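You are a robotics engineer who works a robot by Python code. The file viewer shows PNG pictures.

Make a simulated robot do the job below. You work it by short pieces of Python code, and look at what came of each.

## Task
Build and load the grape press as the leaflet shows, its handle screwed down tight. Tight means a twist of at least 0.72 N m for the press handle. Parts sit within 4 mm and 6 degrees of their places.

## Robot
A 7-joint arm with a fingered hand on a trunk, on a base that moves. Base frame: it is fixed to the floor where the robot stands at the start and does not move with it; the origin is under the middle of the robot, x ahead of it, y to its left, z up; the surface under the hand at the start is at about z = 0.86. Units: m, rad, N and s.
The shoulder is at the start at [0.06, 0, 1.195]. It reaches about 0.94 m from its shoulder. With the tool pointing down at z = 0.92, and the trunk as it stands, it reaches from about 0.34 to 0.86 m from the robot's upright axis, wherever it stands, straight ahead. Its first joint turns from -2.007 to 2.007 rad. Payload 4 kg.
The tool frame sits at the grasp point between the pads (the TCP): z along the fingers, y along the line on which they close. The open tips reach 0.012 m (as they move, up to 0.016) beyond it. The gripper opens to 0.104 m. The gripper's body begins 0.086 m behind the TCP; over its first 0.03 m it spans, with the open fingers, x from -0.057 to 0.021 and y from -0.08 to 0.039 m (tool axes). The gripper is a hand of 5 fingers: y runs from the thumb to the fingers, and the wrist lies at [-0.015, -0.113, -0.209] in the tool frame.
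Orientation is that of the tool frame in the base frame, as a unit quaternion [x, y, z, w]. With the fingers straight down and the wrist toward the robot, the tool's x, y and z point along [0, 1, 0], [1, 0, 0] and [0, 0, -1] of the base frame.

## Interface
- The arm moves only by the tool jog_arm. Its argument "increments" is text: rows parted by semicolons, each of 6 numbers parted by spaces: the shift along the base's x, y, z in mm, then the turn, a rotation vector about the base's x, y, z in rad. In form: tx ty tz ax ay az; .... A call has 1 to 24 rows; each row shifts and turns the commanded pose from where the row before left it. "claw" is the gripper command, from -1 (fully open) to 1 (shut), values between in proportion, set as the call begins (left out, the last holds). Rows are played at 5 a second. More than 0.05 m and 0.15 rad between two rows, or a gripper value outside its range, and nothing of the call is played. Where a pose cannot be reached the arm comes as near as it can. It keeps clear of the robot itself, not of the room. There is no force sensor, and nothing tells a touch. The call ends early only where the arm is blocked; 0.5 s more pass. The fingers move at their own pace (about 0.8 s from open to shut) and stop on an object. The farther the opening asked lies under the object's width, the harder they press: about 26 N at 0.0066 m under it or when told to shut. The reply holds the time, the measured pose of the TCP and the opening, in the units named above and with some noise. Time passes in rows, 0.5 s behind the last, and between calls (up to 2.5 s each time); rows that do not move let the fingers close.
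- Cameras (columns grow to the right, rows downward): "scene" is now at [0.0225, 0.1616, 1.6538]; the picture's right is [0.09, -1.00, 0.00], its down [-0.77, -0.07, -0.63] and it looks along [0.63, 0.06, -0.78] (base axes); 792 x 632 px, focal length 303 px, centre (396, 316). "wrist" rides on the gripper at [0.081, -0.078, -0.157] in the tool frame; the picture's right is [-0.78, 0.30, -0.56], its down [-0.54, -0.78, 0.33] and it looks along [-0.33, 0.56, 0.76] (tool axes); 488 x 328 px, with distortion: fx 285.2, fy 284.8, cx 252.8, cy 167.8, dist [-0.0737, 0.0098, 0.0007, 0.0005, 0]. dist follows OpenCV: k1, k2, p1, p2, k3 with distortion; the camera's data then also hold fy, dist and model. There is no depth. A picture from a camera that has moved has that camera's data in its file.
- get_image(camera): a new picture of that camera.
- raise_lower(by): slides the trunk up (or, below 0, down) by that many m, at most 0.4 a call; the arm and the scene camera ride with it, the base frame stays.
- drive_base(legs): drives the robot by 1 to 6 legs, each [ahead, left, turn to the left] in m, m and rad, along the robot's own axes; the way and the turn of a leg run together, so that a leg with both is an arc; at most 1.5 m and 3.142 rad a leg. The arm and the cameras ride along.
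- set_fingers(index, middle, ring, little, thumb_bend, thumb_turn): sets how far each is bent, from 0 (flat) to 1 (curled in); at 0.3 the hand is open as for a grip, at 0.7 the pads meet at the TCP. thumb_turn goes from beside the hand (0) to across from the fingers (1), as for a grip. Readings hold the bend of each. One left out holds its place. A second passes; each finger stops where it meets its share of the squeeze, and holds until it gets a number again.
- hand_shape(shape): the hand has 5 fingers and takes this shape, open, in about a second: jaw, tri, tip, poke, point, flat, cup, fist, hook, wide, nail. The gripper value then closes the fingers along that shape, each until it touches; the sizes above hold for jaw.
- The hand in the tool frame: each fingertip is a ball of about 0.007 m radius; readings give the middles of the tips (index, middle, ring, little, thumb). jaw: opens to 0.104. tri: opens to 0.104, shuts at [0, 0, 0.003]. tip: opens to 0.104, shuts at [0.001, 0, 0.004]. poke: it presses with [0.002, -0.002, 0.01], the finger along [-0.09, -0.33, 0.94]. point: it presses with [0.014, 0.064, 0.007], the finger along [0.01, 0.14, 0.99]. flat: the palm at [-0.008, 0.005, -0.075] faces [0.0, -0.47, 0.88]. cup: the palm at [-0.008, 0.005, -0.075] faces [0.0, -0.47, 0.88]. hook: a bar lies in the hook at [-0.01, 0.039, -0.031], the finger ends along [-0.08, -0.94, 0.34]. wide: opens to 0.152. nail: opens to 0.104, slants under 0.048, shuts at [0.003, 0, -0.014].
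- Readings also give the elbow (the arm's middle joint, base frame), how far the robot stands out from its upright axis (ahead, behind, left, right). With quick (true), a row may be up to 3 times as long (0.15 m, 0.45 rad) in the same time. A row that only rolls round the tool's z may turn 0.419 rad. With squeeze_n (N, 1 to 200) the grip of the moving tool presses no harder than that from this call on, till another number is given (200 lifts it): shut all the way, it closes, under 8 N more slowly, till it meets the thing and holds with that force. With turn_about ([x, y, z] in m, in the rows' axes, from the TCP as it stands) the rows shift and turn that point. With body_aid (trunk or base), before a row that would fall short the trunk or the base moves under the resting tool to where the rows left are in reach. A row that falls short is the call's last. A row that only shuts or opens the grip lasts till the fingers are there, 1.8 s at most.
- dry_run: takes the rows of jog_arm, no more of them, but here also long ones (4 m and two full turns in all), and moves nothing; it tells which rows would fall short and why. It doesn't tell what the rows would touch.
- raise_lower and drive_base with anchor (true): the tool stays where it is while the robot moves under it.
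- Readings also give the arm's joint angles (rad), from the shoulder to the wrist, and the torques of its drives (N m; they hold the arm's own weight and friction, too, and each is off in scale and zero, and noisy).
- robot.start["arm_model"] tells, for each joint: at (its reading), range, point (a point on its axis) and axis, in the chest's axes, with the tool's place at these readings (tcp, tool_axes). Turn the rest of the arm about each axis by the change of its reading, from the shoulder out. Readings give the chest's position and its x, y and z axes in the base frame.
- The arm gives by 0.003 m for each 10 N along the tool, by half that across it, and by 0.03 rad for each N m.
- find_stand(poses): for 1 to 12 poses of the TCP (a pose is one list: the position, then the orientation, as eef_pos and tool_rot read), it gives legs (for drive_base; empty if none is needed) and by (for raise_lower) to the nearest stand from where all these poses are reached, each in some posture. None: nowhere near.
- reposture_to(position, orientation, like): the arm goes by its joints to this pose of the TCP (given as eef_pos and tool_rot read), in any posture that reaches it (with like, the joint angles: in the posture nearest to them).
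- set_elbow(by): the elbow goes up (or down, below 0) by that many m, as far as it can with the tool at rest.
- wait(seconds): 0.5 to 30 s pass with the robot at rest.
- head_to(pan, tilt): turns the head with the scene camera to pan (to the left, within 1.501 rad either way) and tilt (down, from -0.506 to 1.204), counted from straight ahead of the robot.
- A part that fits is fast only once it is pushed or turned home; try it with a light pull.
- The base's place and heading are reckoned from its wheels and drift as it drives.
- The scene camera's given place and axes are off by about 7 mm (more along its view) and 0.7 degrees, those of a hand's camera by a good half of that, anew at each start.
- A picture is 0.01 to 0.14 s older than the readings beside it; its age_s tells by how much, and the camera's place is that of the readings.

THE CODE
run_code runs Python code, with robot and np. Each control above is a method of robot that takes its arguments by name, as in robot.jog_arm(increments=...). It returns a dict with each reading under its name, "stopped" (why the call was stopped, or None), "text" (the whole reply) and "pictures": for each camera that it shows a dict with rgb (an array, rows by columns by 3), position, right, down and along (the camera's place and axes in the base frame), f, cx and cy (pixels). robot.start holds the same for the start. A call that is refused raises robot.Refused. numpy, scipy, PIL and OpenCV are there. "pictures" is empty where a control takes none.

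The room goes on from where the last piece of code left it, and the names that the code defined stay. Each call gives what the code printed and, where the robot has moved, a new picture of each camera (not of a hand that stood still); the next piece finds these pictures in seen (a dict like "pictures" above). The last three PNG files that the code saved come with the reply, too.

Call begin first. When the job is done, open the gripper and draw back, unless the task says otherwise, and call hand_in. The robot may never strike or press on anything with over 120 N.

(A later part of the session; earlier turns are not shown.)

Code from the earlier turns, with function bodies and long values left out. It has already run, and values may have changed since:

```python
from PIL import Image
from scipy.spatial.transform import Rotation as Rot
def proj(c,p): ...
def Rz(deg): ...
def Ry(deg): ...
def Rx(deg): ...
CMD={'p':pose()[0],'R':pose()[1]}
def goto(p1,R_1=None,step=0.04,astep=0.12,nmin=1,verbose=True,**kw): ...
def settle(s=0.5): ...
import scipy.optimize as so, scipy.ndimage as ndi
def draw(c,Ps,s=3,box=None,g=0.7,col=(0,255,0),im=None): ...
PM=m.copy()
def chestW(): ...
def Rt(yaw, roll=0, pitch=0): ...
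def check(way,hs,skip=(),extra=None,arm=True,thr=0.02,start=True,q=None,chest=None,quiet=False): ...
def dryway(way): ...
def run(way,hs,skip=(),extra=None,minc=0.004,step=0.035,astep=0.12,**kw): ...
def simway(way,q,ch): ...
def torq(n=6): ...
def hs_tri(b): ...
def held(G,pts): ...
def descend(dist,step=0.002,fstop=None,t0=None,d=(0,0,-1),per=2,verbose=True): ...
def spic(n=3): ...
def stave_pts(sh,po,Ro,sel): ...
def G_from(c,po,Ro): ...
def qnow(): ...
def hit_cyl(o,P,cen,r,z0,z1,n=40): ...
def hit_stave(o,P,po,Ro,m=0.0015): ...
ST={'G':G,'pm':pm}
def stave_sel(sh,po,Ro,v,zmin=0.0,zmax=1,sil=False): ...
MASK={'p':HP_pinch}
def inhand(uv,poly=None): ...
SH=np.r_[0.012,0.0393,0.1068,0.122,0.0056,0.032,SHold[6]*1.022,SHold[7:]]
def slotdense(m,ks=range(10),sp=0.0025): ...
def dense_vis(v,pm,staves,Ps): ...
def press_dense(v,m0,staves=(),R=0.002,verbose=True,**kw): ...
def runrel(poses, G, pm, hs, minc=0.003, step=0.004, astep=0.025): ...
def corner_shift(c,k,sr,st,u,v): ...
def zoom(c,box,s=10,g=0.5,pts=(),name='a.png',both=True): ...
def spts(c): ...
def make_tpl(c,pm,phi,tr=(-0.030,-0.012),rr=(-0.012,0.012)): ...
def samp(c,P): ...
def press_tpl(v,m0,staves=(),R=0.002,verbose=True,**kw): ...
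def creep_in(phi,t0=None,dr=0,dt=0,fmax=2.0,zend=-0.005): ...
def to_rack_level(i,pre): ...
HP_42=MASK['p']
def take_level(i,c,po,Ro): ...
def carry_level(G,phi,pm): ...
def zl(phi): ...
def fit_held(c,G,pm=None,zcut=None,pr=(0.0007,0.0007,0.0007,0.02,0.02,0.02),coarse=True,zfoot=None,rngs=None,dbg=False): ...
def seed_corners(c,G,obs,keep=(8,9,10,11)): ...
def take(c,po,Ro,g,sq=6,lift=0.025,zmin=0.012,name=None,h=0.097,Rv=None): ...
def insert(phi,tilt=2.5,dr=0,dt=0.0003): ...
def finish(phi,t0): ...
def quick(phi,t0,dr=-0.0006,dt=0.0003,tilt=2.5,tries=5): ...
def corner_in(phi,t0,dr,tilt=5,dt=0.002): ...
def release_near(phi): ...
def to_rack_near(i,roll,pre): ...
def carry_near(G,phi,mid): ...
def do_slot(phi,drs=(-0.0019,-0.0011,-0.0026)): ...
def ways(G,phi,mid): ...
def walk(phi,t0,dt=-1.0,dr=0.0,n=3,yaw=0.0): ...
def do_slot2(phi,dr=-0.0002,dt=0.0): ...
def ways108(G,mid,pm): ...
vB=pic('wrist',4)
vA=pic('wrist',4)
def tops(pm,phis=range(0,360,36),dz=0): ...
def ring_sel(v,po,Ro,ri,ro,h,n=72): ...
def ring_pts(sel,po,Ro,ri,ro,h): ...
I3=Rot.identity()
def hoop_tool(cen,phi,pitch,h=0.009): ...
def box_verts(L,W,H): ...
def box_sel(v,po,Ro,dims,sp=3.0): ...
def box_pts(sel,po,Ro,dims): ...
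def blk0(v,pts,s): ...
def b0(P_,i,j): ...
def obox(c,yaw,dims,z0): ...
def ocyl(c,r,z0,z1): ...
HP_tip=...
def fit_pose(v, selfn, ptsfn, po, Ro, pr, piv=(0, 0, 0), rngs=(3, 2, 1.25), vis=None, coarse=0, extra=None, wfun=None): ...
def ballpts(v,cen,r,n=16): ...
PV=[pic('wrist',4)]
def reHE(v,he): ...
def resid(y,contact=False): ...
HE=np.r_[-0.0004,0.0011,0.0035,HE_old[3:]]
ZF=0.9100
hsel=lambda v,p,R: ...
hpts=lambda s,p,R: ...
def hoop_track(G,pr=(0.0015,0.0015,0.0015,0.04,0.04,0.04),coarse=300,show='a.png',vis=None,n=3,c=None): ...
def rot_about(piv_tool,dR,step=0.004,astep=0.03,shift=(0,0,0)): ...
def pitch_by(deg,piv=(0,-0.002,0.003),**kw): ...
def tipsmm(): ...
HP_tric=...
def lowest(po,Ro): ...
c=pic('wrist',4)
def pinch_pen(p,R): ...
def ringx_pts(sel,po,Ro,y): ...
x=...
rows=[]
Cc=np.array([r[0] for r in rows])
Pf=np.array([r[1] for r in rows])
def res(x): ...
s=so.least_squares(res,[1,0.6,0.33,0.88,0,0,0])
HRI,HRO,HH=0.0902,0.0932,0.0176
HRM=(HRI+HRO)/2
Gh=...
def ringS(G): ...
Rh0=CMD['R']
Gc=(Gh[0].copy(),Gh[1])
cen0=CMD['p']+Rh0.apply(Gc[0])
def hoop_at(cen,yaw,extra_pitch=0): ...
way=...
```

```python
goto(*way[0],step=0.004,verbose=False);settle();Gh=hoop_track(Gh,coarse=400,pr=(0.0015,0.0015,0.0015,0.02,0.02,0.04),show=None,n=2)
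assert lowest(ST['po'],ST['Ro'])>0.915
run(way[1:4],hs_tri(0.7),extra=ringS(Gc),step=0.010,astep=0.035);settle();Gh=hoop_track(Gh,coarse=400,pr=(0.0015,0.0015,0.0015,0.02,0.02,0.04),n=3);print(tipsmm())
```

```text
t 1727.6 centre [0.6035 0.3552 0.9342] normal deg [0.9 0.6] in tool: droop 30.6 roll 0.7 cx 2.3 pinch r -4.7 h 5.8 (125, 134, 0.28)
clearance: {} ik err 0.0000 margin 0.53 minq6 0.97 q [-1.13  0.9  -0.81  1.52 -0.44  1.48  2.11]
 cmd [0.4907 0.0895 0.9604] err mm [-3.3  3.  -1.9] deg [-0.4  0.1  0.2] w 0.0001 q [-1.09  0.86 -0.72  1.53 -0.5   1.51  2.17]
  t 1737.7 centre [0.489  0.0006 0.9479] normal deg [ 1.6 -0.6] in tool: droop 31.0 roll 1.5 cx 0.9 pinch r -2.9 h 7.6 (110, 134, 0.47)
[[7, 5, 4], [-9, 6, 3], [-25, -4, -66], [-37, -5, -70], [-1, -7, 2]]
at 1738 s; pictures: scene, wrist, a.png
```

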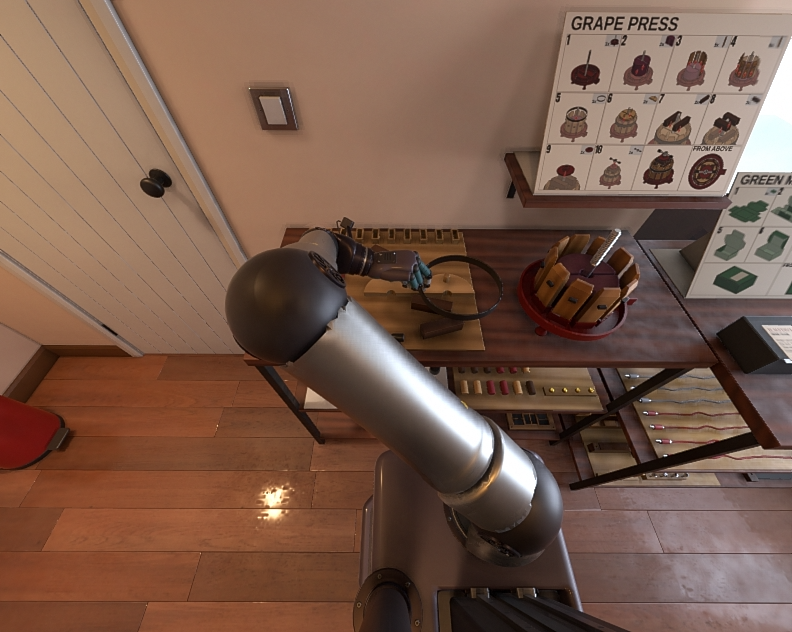

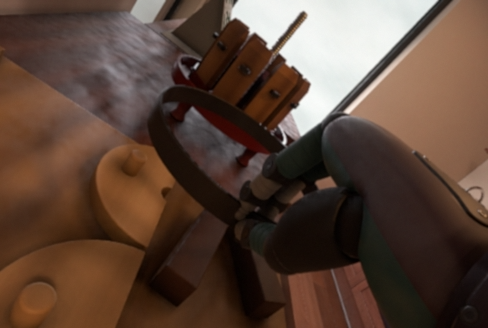

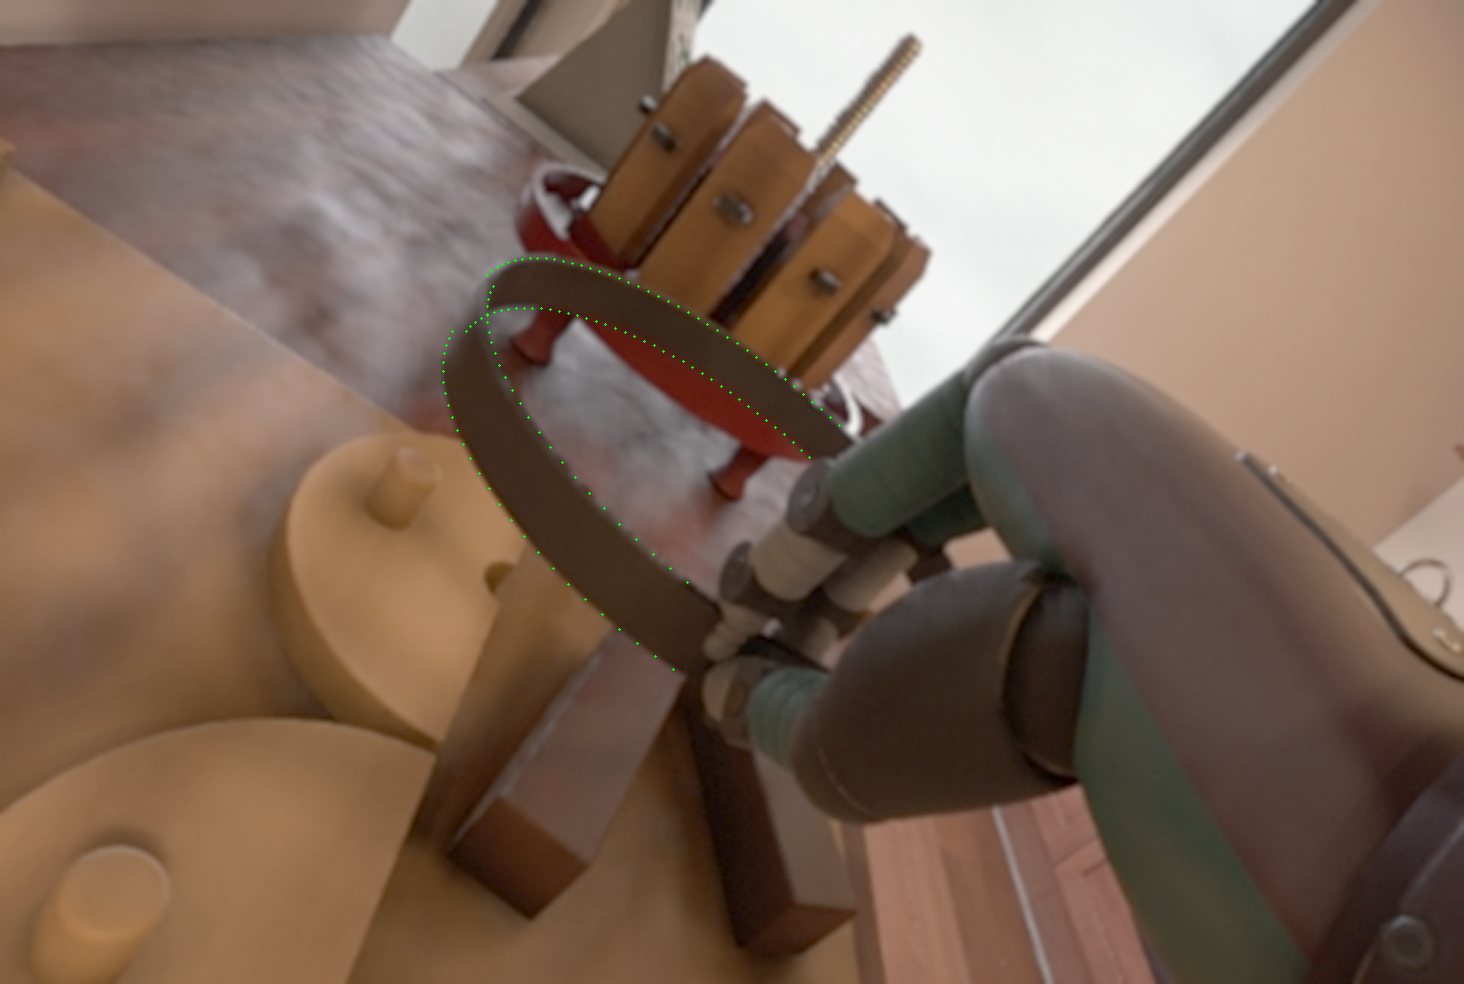

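```python
def hit_ring(o,Ps,po,Ro,ri,ro,h,m=0.002):
    o_=Ro.inv().apply(o-po);P_=Ro.inv().apply(Ps-po);hit=np.zeros(len(Ps),bool)
    for s in np.linspace(0.3,0.985,160):
        q=o_+(P_-o_)*s;r=np.hypot(q[:,0],q[:,1]);hit|=(r>ri-m)&(r<ro+m)&(q[:,2]>-m)&(q[:,2]<h+m)
    return hit
PHIS=list(range(0,360,36));SLOC={ph:(Rz(ph).apply([PM[4],0,0]),Rz(ph)) for ph in PHIS}
OCC=[]  # extra occluders: functions (o,Ps)->hit
def bsel(v,p,R,zmin=0.026):
    out=[]
    for ph in PHIS:
        po,Ro=p+R.apply(SLOC[ph][0]),R*SLOC[ph][1];s=stave_sel(SH,po,Ro,v,zmin)
        if len(s)==0: continue
        Ps=stave_pts(SH,po,Ro,s)[0];o=v['position'];ok=~hit_cyl(o,Ps,p[:2],0.0705,p[2],p[2]+0.079)&~hit_cyl(o,Ps,p[:2],0.010,p[2],p[2]+0.2)
        for p2 in PHIS:
            if p2!=ph: ok&=~hit_stave(o,Ps,p+R.apply(SLOC[p2][0]),R*SLOC[p2][1])
        for f in OCC: ok&=~f(o,Ps)
        P_,T_=stave_pts(SH,*SLOC[ph],s[ok]) if ok.any() else (np.zeros((0,3)),np.zeros((0,3)));out.append(np.c_[P_,T_])
    return np.vstack(out)
def lpts(sel,p,R): return p+R.apply(sel[:,:3]),R.apply(sel[:,3:6])
B0=(np.r_[PM[:2],ZF],Rot.from_rotvec([0,0,PM[3]]))
def basket(v,p0=None,pr=(0.004,0.004,0.003,0.004,0.004,0.005),coarse=300,verbose=True,rngs=(2.5,1.75,1.25)):
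    p0=B0[0] if p0 is None else p0
    p,R,inf,Ps=fit_pose(v,bsel,lpts,p0,B0[1],pr,piv=(0,0,0.1),coarse=coarse,rngs=rngs);top=p+R.apply([0,0,0.1])
    if verbose: print('  basket shift mm',np.round((top-B0[0]-[0,0,0.1])*1000,1),'rot',np.round(np.degrees((R*B0[1].inv()).as_rotvec()),2),inf)
    return top-[0,0,0.1],R,Ps
c=ST['c'];OCC[:]=[lambda o,Ps: hit_ring(o,Ps,ST['po'],ST['Ro'],HRI,HRO,HH)]
pb,Rb,Ps=basket(c)
rod=np.array([pb+[0,0,z] for z in np.arange(0.17,0.215,0.01)])
zoom(c,(175,0,325,140),6,0.6,[(Ps,(0,255,0)),(rod,(255,0,0))])
```

```text
  basket shift mm [-5.3  2.9  1.2] rot [-0.02  0.25 -0.31] (266, 306, 0.48)
at 1738 s; pictures: a.png
```

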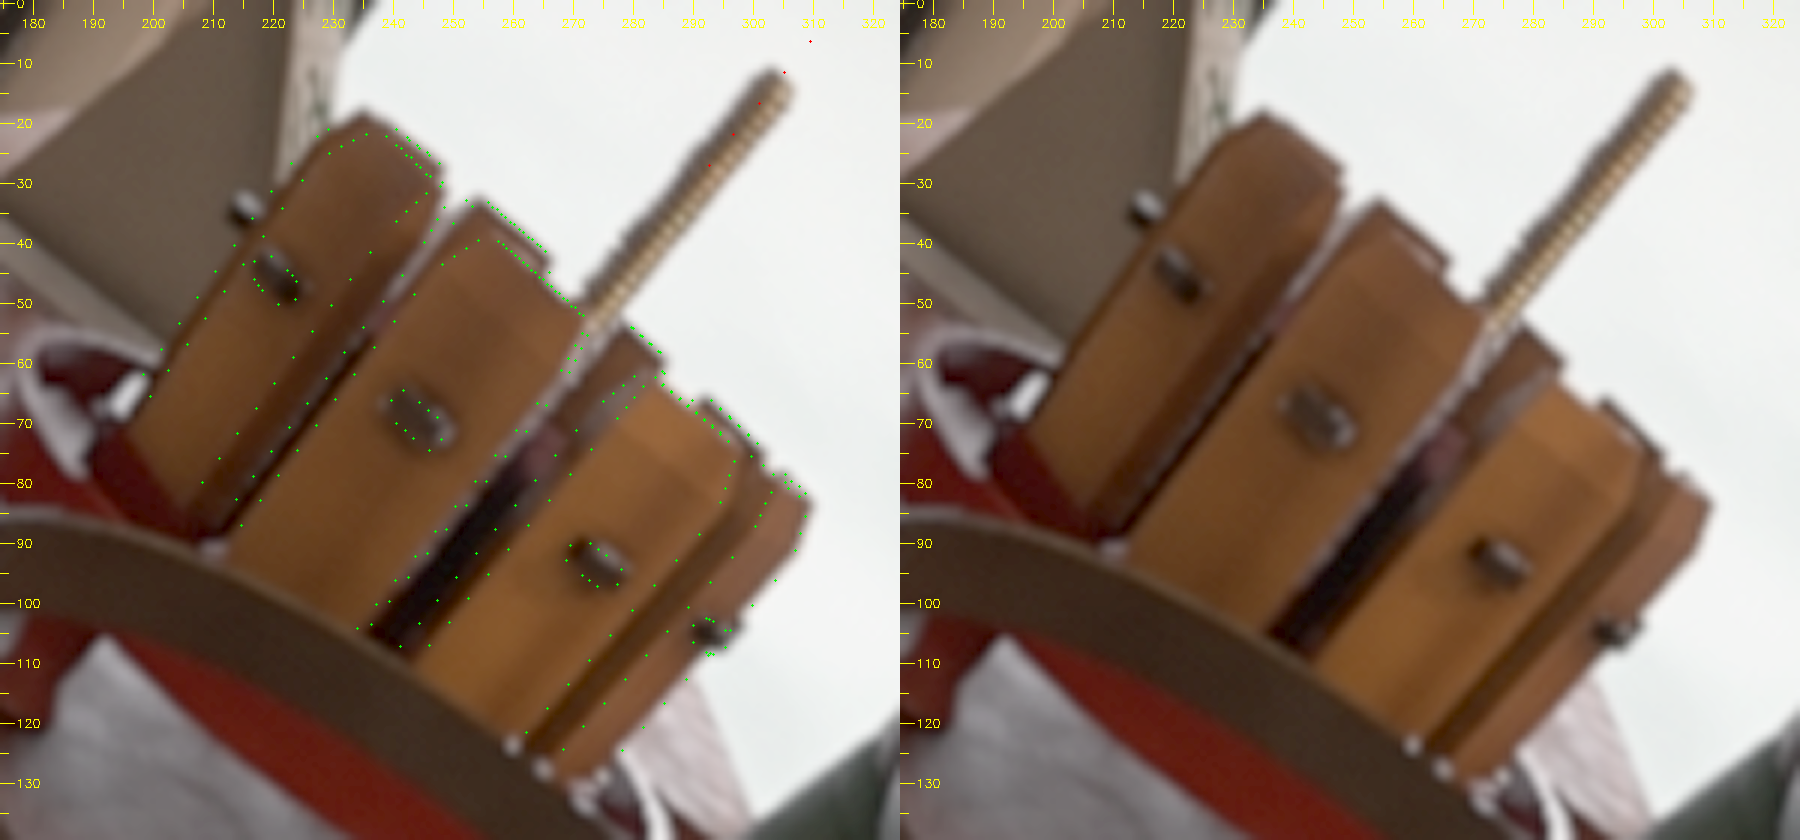

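```python
Gc=(Gh[0].copy(),Gh[1])
run([hoop_at([0.492,-0.02,1.138],-90)],hs_tri(0.7),extra=ringS(Gc),step=0.010,astep=0.035);settle();Gh=hoop_track(Gh,coarse=400,pr=(0.0015,0.0015,0.0015,0.02,0.02,0.04),n=2,show=None)
assert lowest(ST['po'],ST['Ro'])>1.124
run([hoop_at([0.491,-0.275,1.138],-90)],hs_tri(0.7),extra=ringS(Gc),step=0.010,astep=0.035);settle();Gh=hoop_track(Gh,coarse=400,pr=(0.0015,0.0015,0.0015,0.02,0.02,0.04),n=3,show=None)
c=ST['c'];pb,Rb,Ps=basket(c);print('hoop - basket',np.round((ST['po']-pb)*1000,1))
Image.fromarray(draw(c,np.vstack([Ps,hpts(hsel(c,ST['po'],ST['Ro']),ST['po'],ST['Ro'])[0]]),4,(40,40,360,328),g=0.55)).save('a.png')
```

```text
clearance: {} ik err 0.0000 margin 0.35 minq6 1.50 q [-1.27  0.74 -1.19  1.36 -0.48  1.65  1.7 ]
 cmd [0.4911 0.0702 1.1497] err mm [-0.9  0.8 -1.7] deg [-0.4  0.1  0.2] w 0.0001 q [-1.13  0.58 -0.85  1.36 -0.69  1.75  1.85]
  t 1742.7 centre [ 0.4924 -0.0205  1.1356] normal deg [ 2.3 -0.2] in tool: droop 30.6 roll 2.2 cx 3.4 pinch r -0.1 h 9.5 (121, 136, 0.38)
clearance: {'rod': (19, 'held', 0)} ik err 0.0000 margin 0.26 minq6 1.13 q [-0.98  0.53 -1.3   1.66 -0.71  1.13  1.62]
 cmd [ 0.4901 -0.1848  1.1497] err mm [-3.4  2.8  0.1] deg [-0.4  0.1  0.2] w 0.0001 q [-0.85  0.37 -1.02  1.67 -0.91  1.25  1.75]
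  t 1749.3 centre [ 0.4906 -0.2742  1.1357] normal deg [ 1.2 -0.8] in tool: droop 31.2 roll 1.1 cx 2.4 pinch r 0.0 h 9.6 (123, 136, 0.41)
  basket shift mm [-1.6  4.1  5. ] rot [-0.37  0.3  -0.22] (467, 548, 0.53)
hoop - basket [ -1.8  -0.5 220.7]
at 1749 s; pictures: scene, wrist, a.png
```

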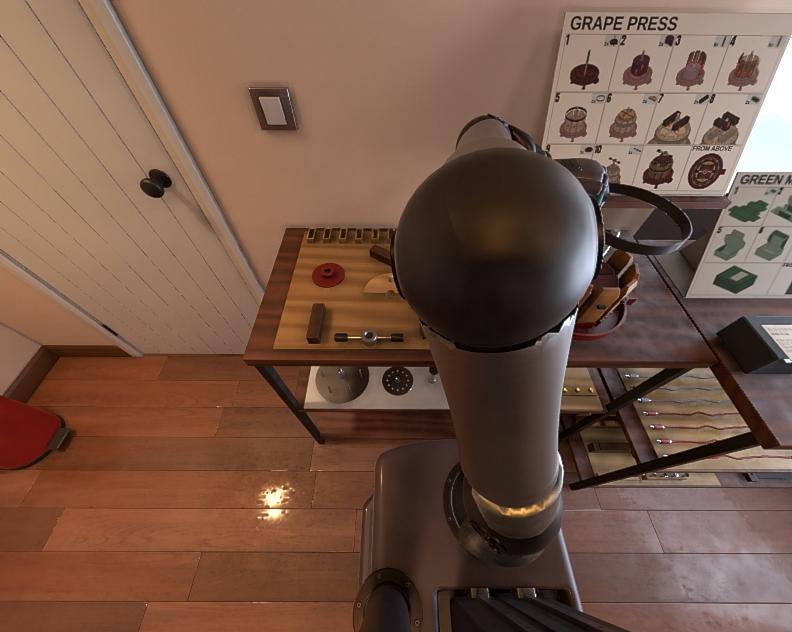

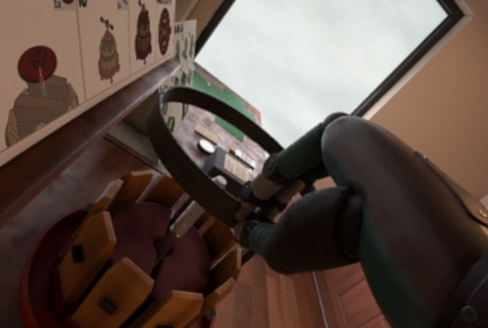

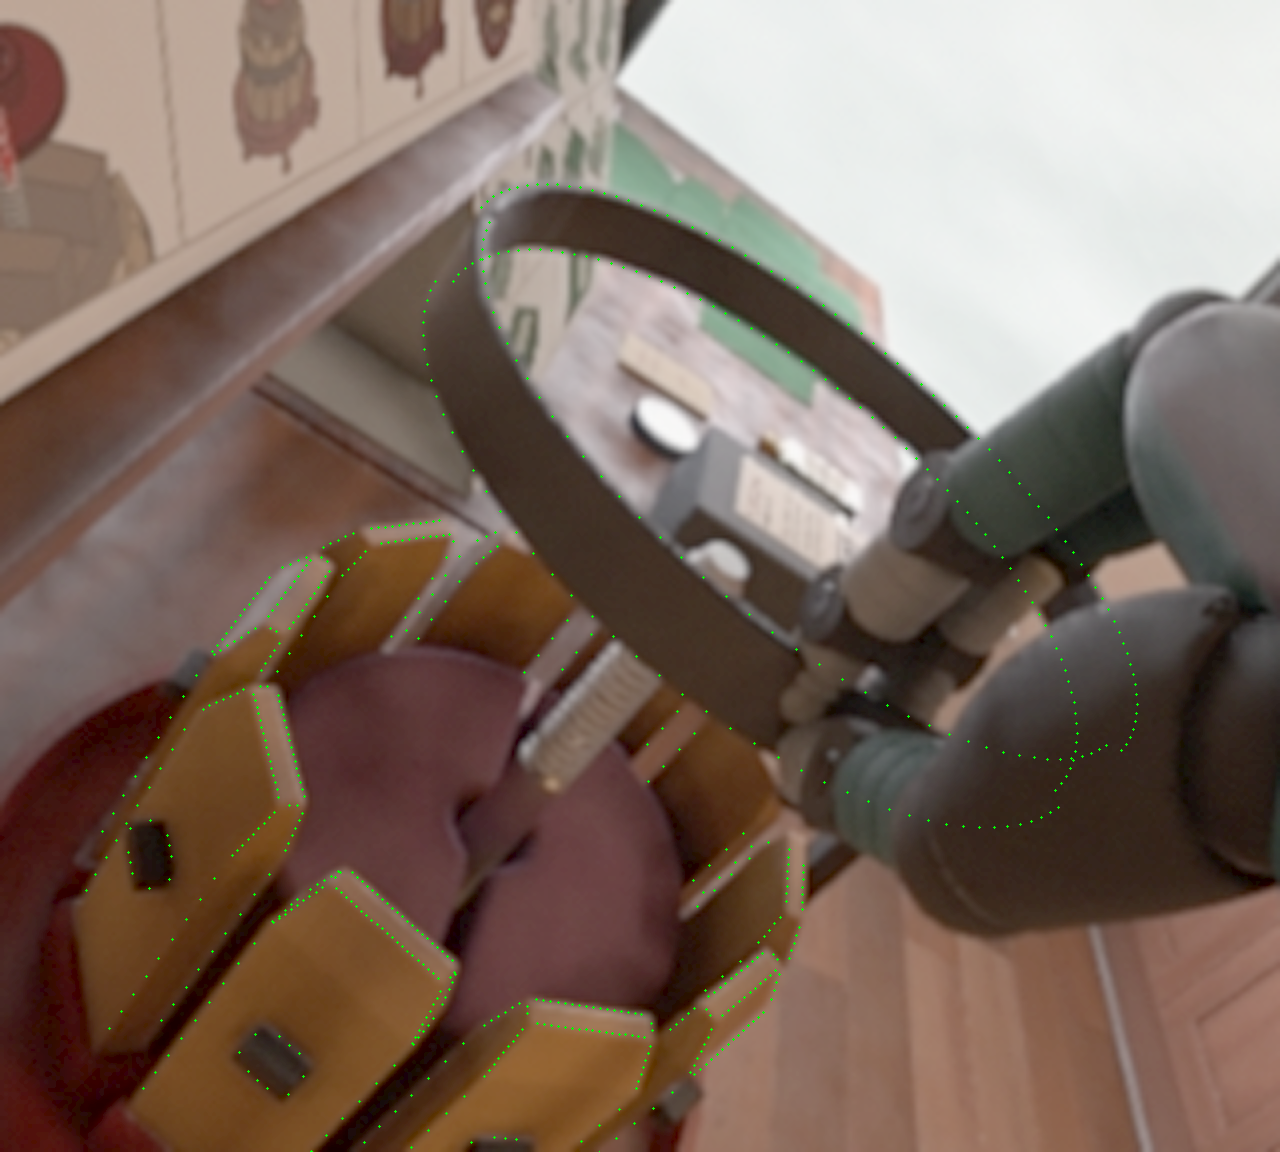

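```python
SH0=SH.copy();SH=SH0*1.02;SLOC={ph:(Rz(ph).apply([0.0819*1.02,0,0]),Rz(ph)) for ph in PHIS};ZT=1.032;B0=(np.r_[PM[:2],ZT-SH[3]],B0[1])
pb,Rb,Ps=basket(c);print('hoop - basket',np.round((ST['po']-pb-[0,0,SH[3]])*1000,1))
OCC[:]=[];MASK['p']=HP_42
for v in (vA,vB): basket(reHE(v,HE))
MASK['p']=HP_tric;OCC[:]=[lambda o,Ps: hit_ring(o,Ps,ST['po'],ST['Ro'],HRI,HRO,HH)]
def hoop_meas(show='a.png',coarse=300):
    global Gh
    Gh=hoop_track(Gh,coarse=coarse,pr=(0.001,0.001,0.001,0.015,0.015,0.03),n=4,show=None,vis=HVIS[0])
    c=ST['c'];pb,Rb,Ps=basket(c,ST.get('pb'),pr=(0.002,0.002,0.002,0.003,0.003,0.004),coarse=coarse);ST['pb']=pb;e=ST['po']-pb-[0,0,SH[3]];print('  hoop - basket top',np.round(e*1000,1))
    Ph=hpts(hsel(c,ST['po'],ST['Ro']),ST['po'],ST['Ro'])[0];Ph=Ph[~inhand(proj(c,Ph))]
    if show: zoom(c,(100,60,300,300),4,0.5,[(Ps,(0,255,0)),(Ph,(0,255,255))],name=show)
    return e
HVIS=[None]
d=np.r_[pb[:2]-ST['po'][:2],0];print(d)
p1=CMD['p']+d*[0.5,1,0];p1[2]-=ST['po'][2]-(ZT+0.018)
run([(CMD['p']+d*[0.5,1,0]-[0,0,0.02],CMD['R']),(p1,CMD['R'])],hs_tri(0.7),extra=ringS(Gh),step=0.006);settle();e=hoop_meas()
```

```text
basket shift mm [-3.1 -0.6  1. ] rot [-0.37  0.31 -0.22] (473, 555, 0.53)
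hoop - basket [ -0.3   4.2 102.7]
  basket shift mm [-0.1 -0.7  0. ] rot [-0.42 -0.42  0.07] (588, 650, 0.49)
  basket shift mm [-1.6 -2.6 -0.1] rot [-0.15  0.29 -0.01] (535, 654, 0.47)
[ 0.0003 -0.0042  0.    ]
clearance: {'st-36': (10, 'held', 1), 'st0': (10, 'held', 1), 'st-72': (11, 'held', 1), 'st36': (11, 'held', 1), 'st252': (12, 'held', 1), 'st72': (12, 'held', 1), 'st216': (13, 'held', 1), 'st180': (14, 'held', 1), 'st108': (14, 'held', 1), 'ledge': (14, 'held', 1), 'st144': (14, 'held', 1)} ik err 0.0000 margin 0.70 minq6 1.04 q [-0.83  0.57 -1.06  1.79 -0.8   1.04  1.87]
 cmd [ 0.4903 -0.189   1.064 ] err mm [-2.9  3.   0.2] deg [-0.4  0.1  0.2] w 0.0001 q [-0.79  0.51 -0.98  1.8  -0.88  1.09  1.93]
  t 1753.4 centre [ 0.4902 -0.2802  1.0503] normal deg [ 1.3 -0.6] in tool: droop 30.9 roll 1.3 cx 2.7 pinch r 0.8 h 10.2 (117, 136, 0.47)
  basket shift mm [-3.2 -0.8  1.9] rot [ 0.03  0.19 -0.36] (392, 448, 0.56)
  hoop - basket top [-0.6 -1.6 16.4]
at 1753 s; pictures: scene, wrist, a.png
```

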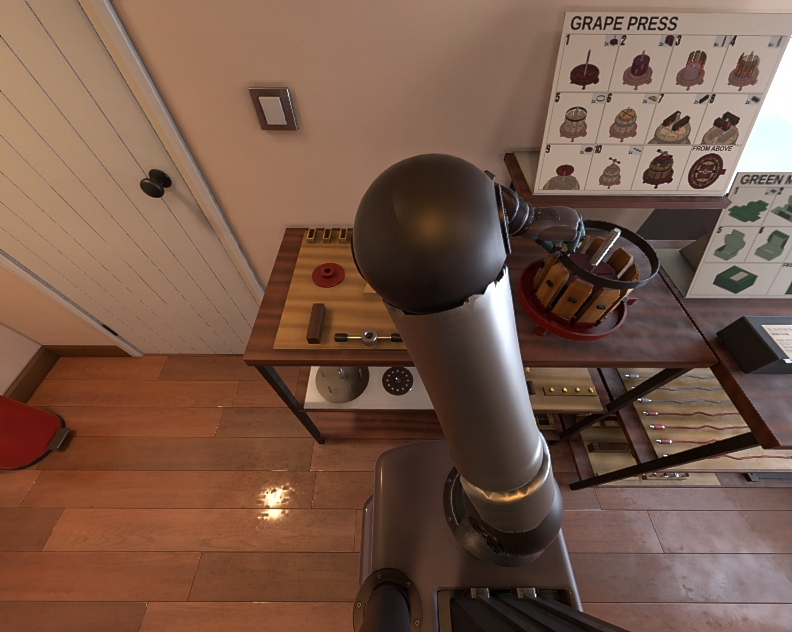

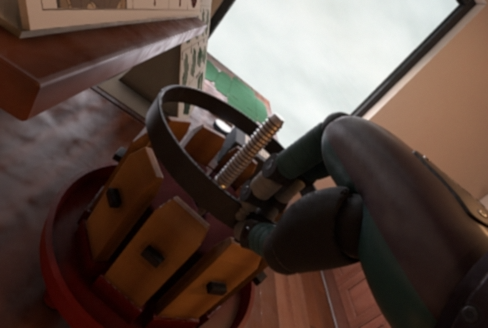

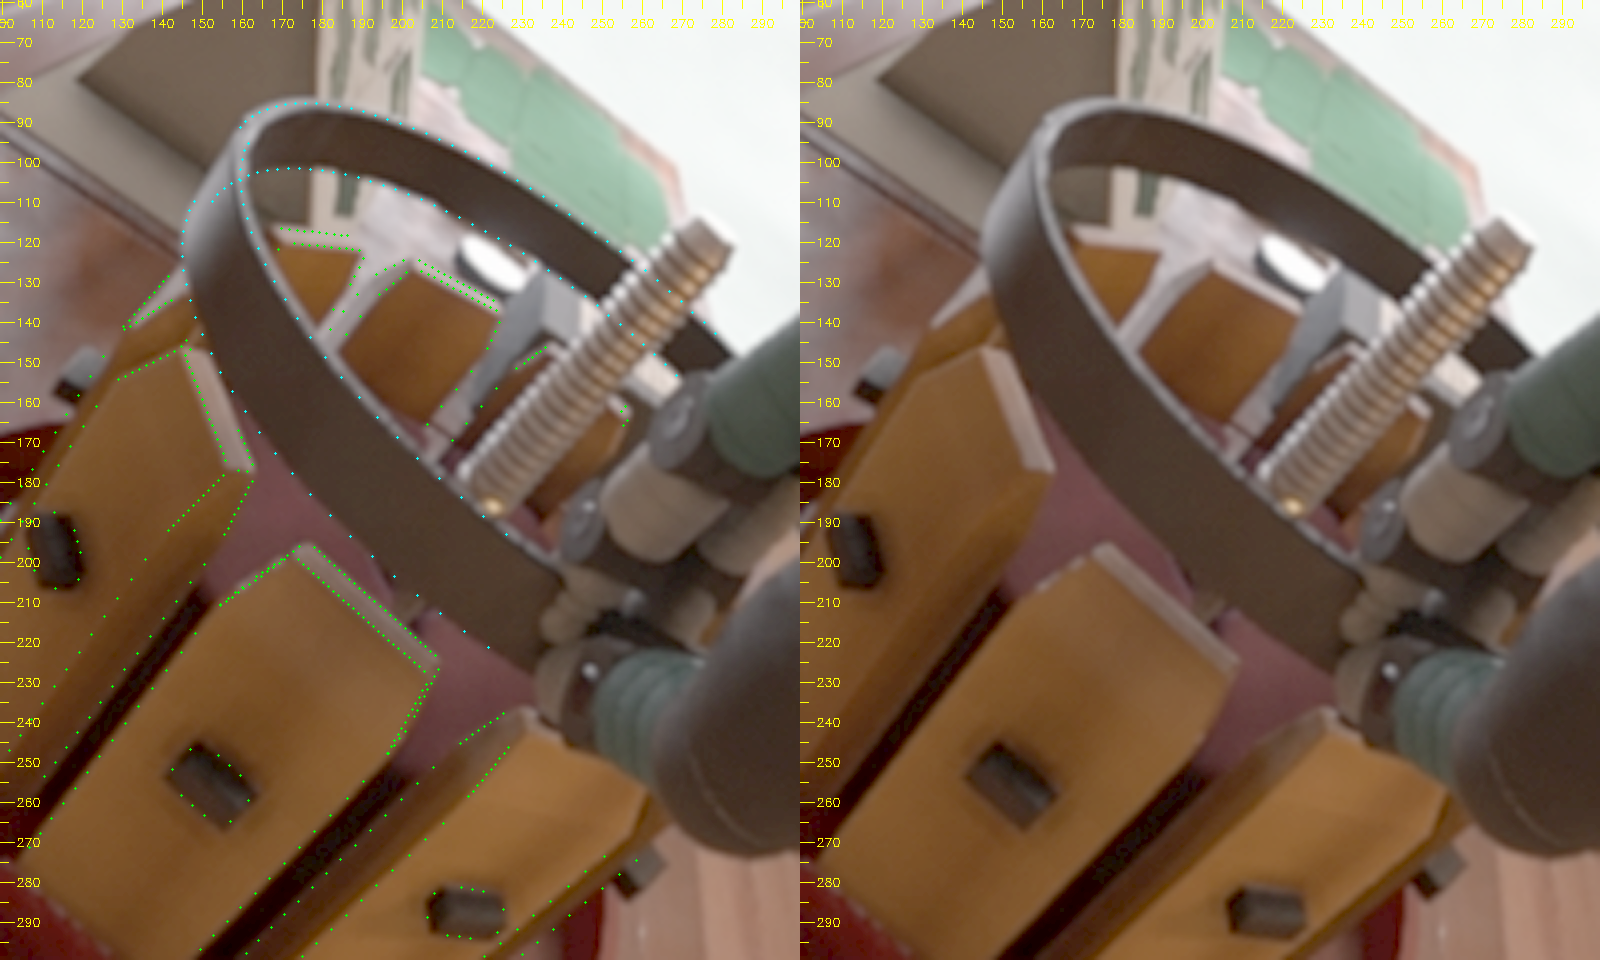

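```python
def scene_rel(show='b.png',armpoly=None):
    s1=spic(6);armpoly=np.array([[480,190],[592,200],[590,245],[575,256],[535,250],[520,262],[480,300]],np.float32) if armpoly is None else armpoly
    vis=lambda Ps: ~inhand(proj(s1,Ps),armpoly.reshape(-1,1,2))
    pb,Rb,inf,Ps=fit_pose(s1,bsel,lpts,ST.get('pbs',B0[0]),B0[1],(0.008,0.008,0.002,0.003,0.003,0.004),piv=(0,0,0.1),coarse=0 if 'pbs' in ST else 400,rngs=(1.5,1.25,1.0),vis=vis)
    pb=pb+Rb.apply([0,0,0.1])-[0,0,0.1];ST['pbs']=pb;off=pb-ST['pb']
    def vis2(Ps):
        ok=vis(Ps)&~hit_cyl(s1['position'],Ps,pb[:2],0.011,1.0,1.115)
        for ph in PHIS: ok&=~hit_stave(s1['position'],Ps,pb+Rb.apply(SLOC[ph][0]),Rb*SLOC[ph][1])
        return ok
    ph_,Rh,inf2,Ph=fit_pose(s1,hsel,hpts,ST['po']+off,ST['Ro'],(0.004,0.004,0.002,0.01,0.01,1e-4),coarse=300,rngs=(1.5,1.25,1.0),vis=vis2)
    print('  scene: basket off',np.round((pb-B0[0])*1000,1),inf,'hoop - top',np.round((ph_-pb-[0,0,SH[3]])*1000,1),np.round(np.degrees(Rh.apply([0,0,1])[:2]),1),inf2)
    zoom(s1,(520,210,670,335),6,0.55,[(Ps,(0,255,0)),(Ph,(0,255,255))],name=show)
scene_rel()
```

```text
scene: basket off [ 3.9 -2.7  3.3] (182, 202, 0.35) hoop - top [-6.  -2.  17.5] [0.4 0.2] (154, 162, 0.39)
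at 1753 s; pictures: b.png
```

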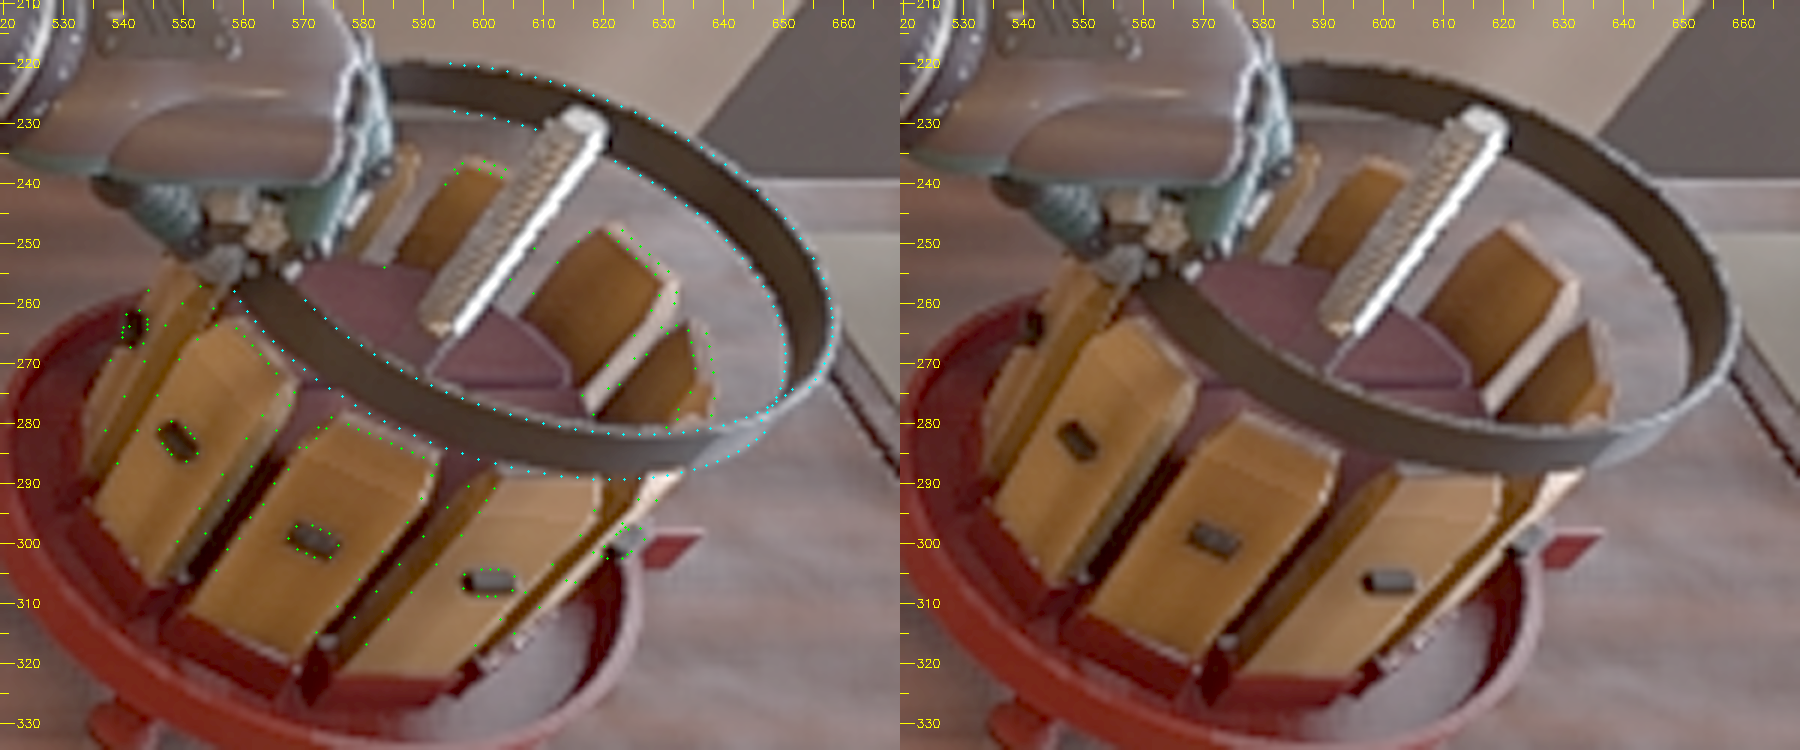

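```python
goto(CMD['p']+[0.0015,0.003,-0.012],step=0.003,verbose=False);settle();t0=torq(2)
def hvis(Ps): return ~hit_cyl(ST['c']['position'],Ps,ST['pb'][:2],0.011,1.0,1.115)
HVIS[0]=hvis
e=hoop_meas();scene_rel();print(tipsmm())
```

```text
t 1756.4 centre [ 0.4925 -0.2786  1.0372] normal deg [ 2.1 -0.4] in tool: droop 30.9 roll 2.0 cx 2.9 pinch r 1.6 h 10.5 (108, 122, 0.38)
  basket shift mm [-2.7 -2.6  0.9] rot [-0.14  0.03 -0.35] (287, 332, 0.6)
  hoop - basket top [1.2 1.8 4.3]
  scene: basket off [ 3.5 -2.3  3.7] (161, 176, 0.35) hoop - top [-2.8  0.1  3.9] [1.2 0.2] (150, 158, 0.4)
[[8, 4, 4], [-10, 6, 2], [-25, -4, -66], [-37, -5, -70], [-2, -7, 3]]
at 1756 s; pictures: scene, wrist, a.png, b.png
```

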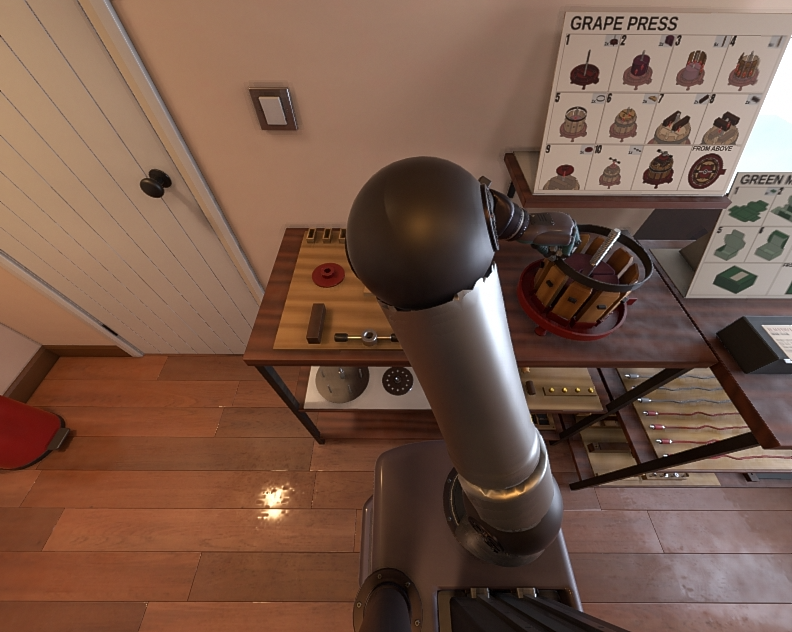

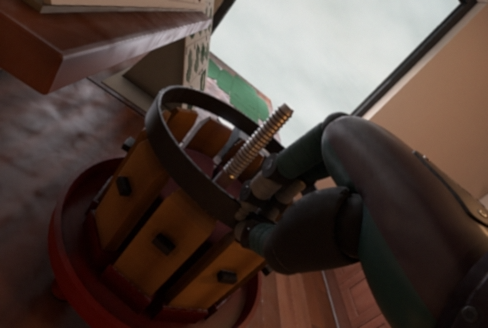

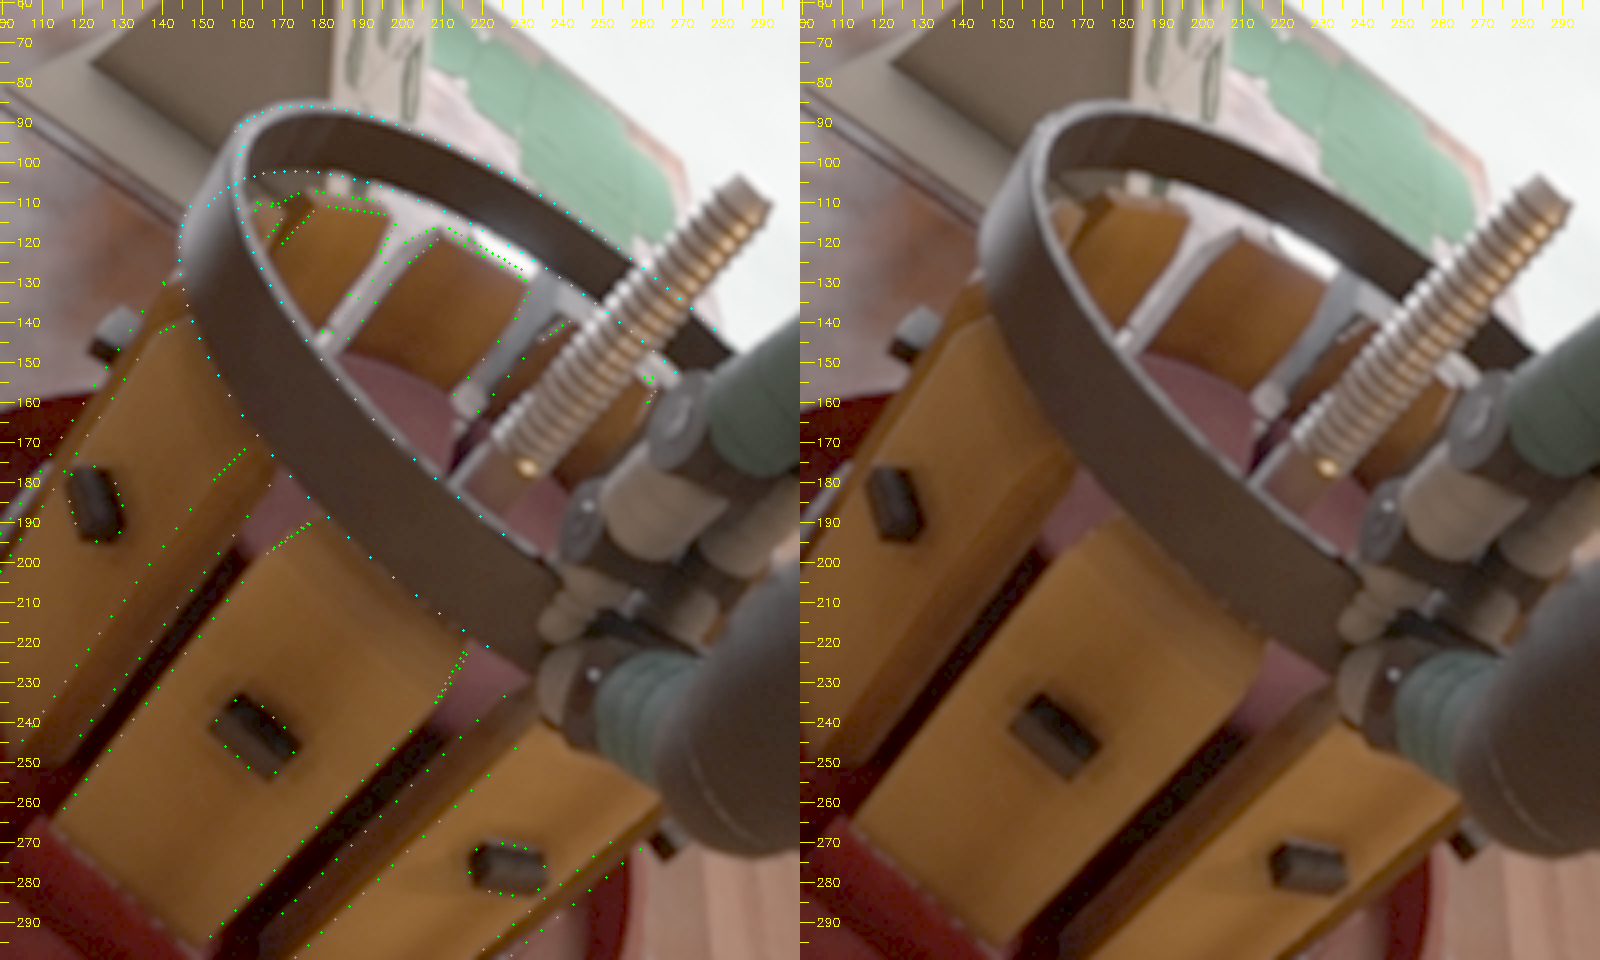

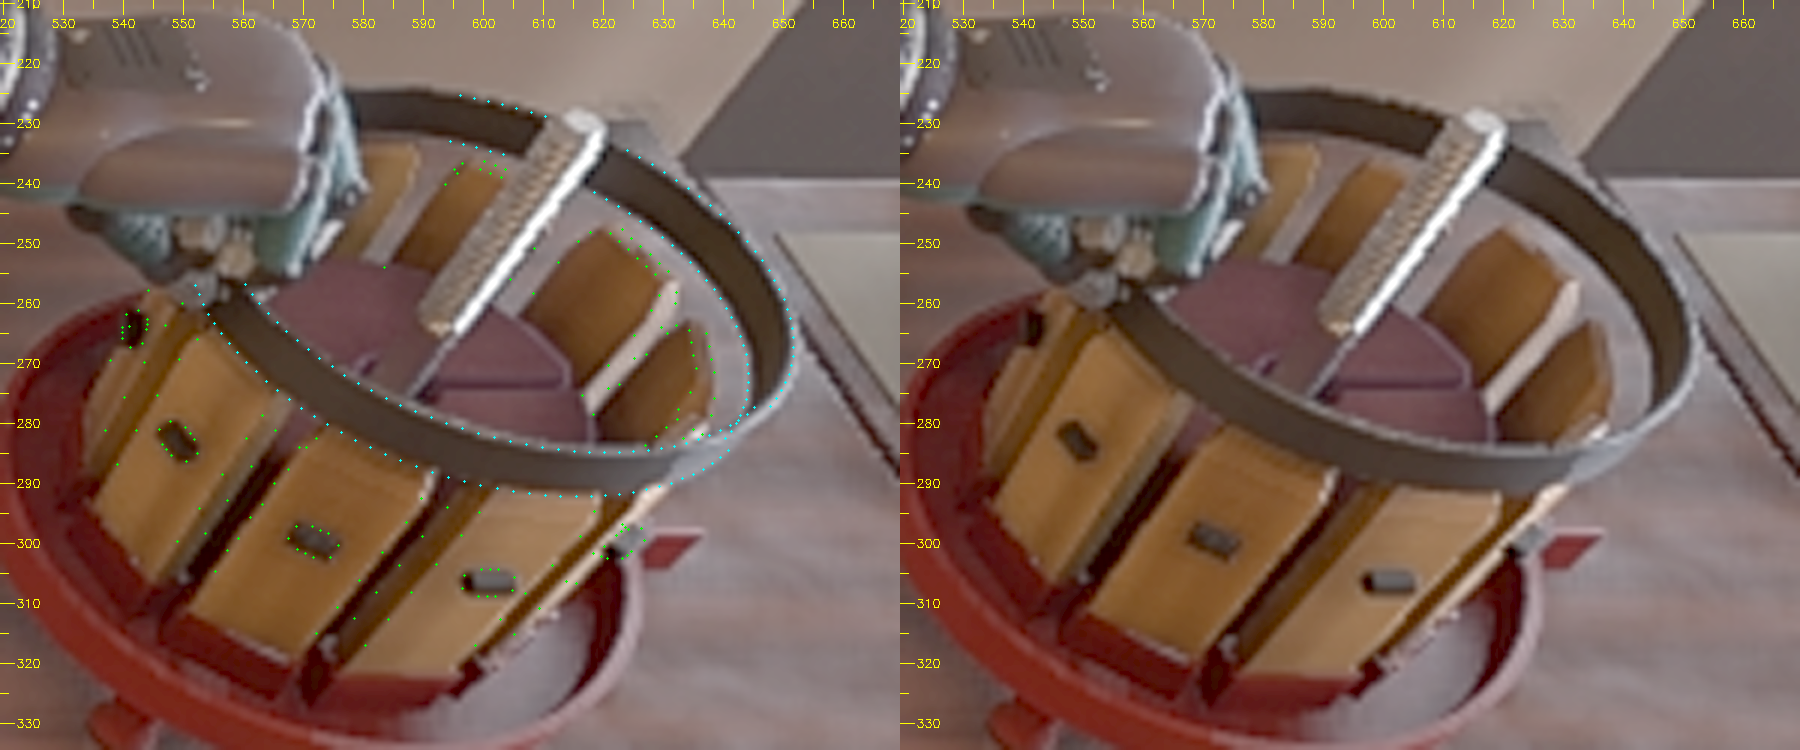

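```python
rot_about(np.array([0,0,0.003]),Ry(-1.4)*Rx(1.0),astep=0.015);settle();t0=torq(3)
out=descend(0.016,0.001,fstop=2.0,t0=t0,per=1)
e=hoop_meas();scene_rel();print(tipsmm())
```

```text
descent (mm,F,dz): [(1.0, 0.7, np.float64(0.0)), (2.0, 0.6, np.float64(-0.8)), (3.0, 0.7, np.float64(-1.5)), (4.0, 0.5, np.float64(-0.8)), (5.0, 0.6, np.float64(-1.0)), (6.0, 0.4, np.float64(-1.0)), (7.0, 0.3, np.float64(-1.1)), (8.0, -0.2, np.float64(0.0)), (9.0, 0.4, np.float64(-0.6)), (10.0, -0.4, np.float64(-1.3)), (11.0, 0.3, np.float64(-0.6)), (12.0, 0.3, np.float64(-1.4)), (13.0, 0.3, np.float64(-1.0)), (14.0, 1.7, np.float64(-0.4)), (15.0, 2.0, np.float64(-0.2))]
  t 1767.5 centre [ 0.4924 -0.2774  1.021 ] normal deg [ 0.2 -1.9] in tool: droop 31.1 roll 1.5 cx 3.7 pinch r 1.5 h 10.2 (90, 124, 0.46)
  basket shift mm [-3.9 -3.3  1.1] rot [-0.5   0.33 -0.2 ] (268, 317, 0.62)
  hoop - basket top [  2.4   3.7 -12.1]
  scene: basket off [ 3.7 -3.2  3.7] (181, 207, 0.39) hoop - top [ -2.    2.3 -12.3] [-0.4 -1.4] (110, 130, 0.35)
[[8, 4, 4], [-8, 6, 3], [-25, -4, -66], [-37, -5, -70], [0, -6, 2]]
at 1768 s; pictures: scene, wrist, a.png, b.png
```

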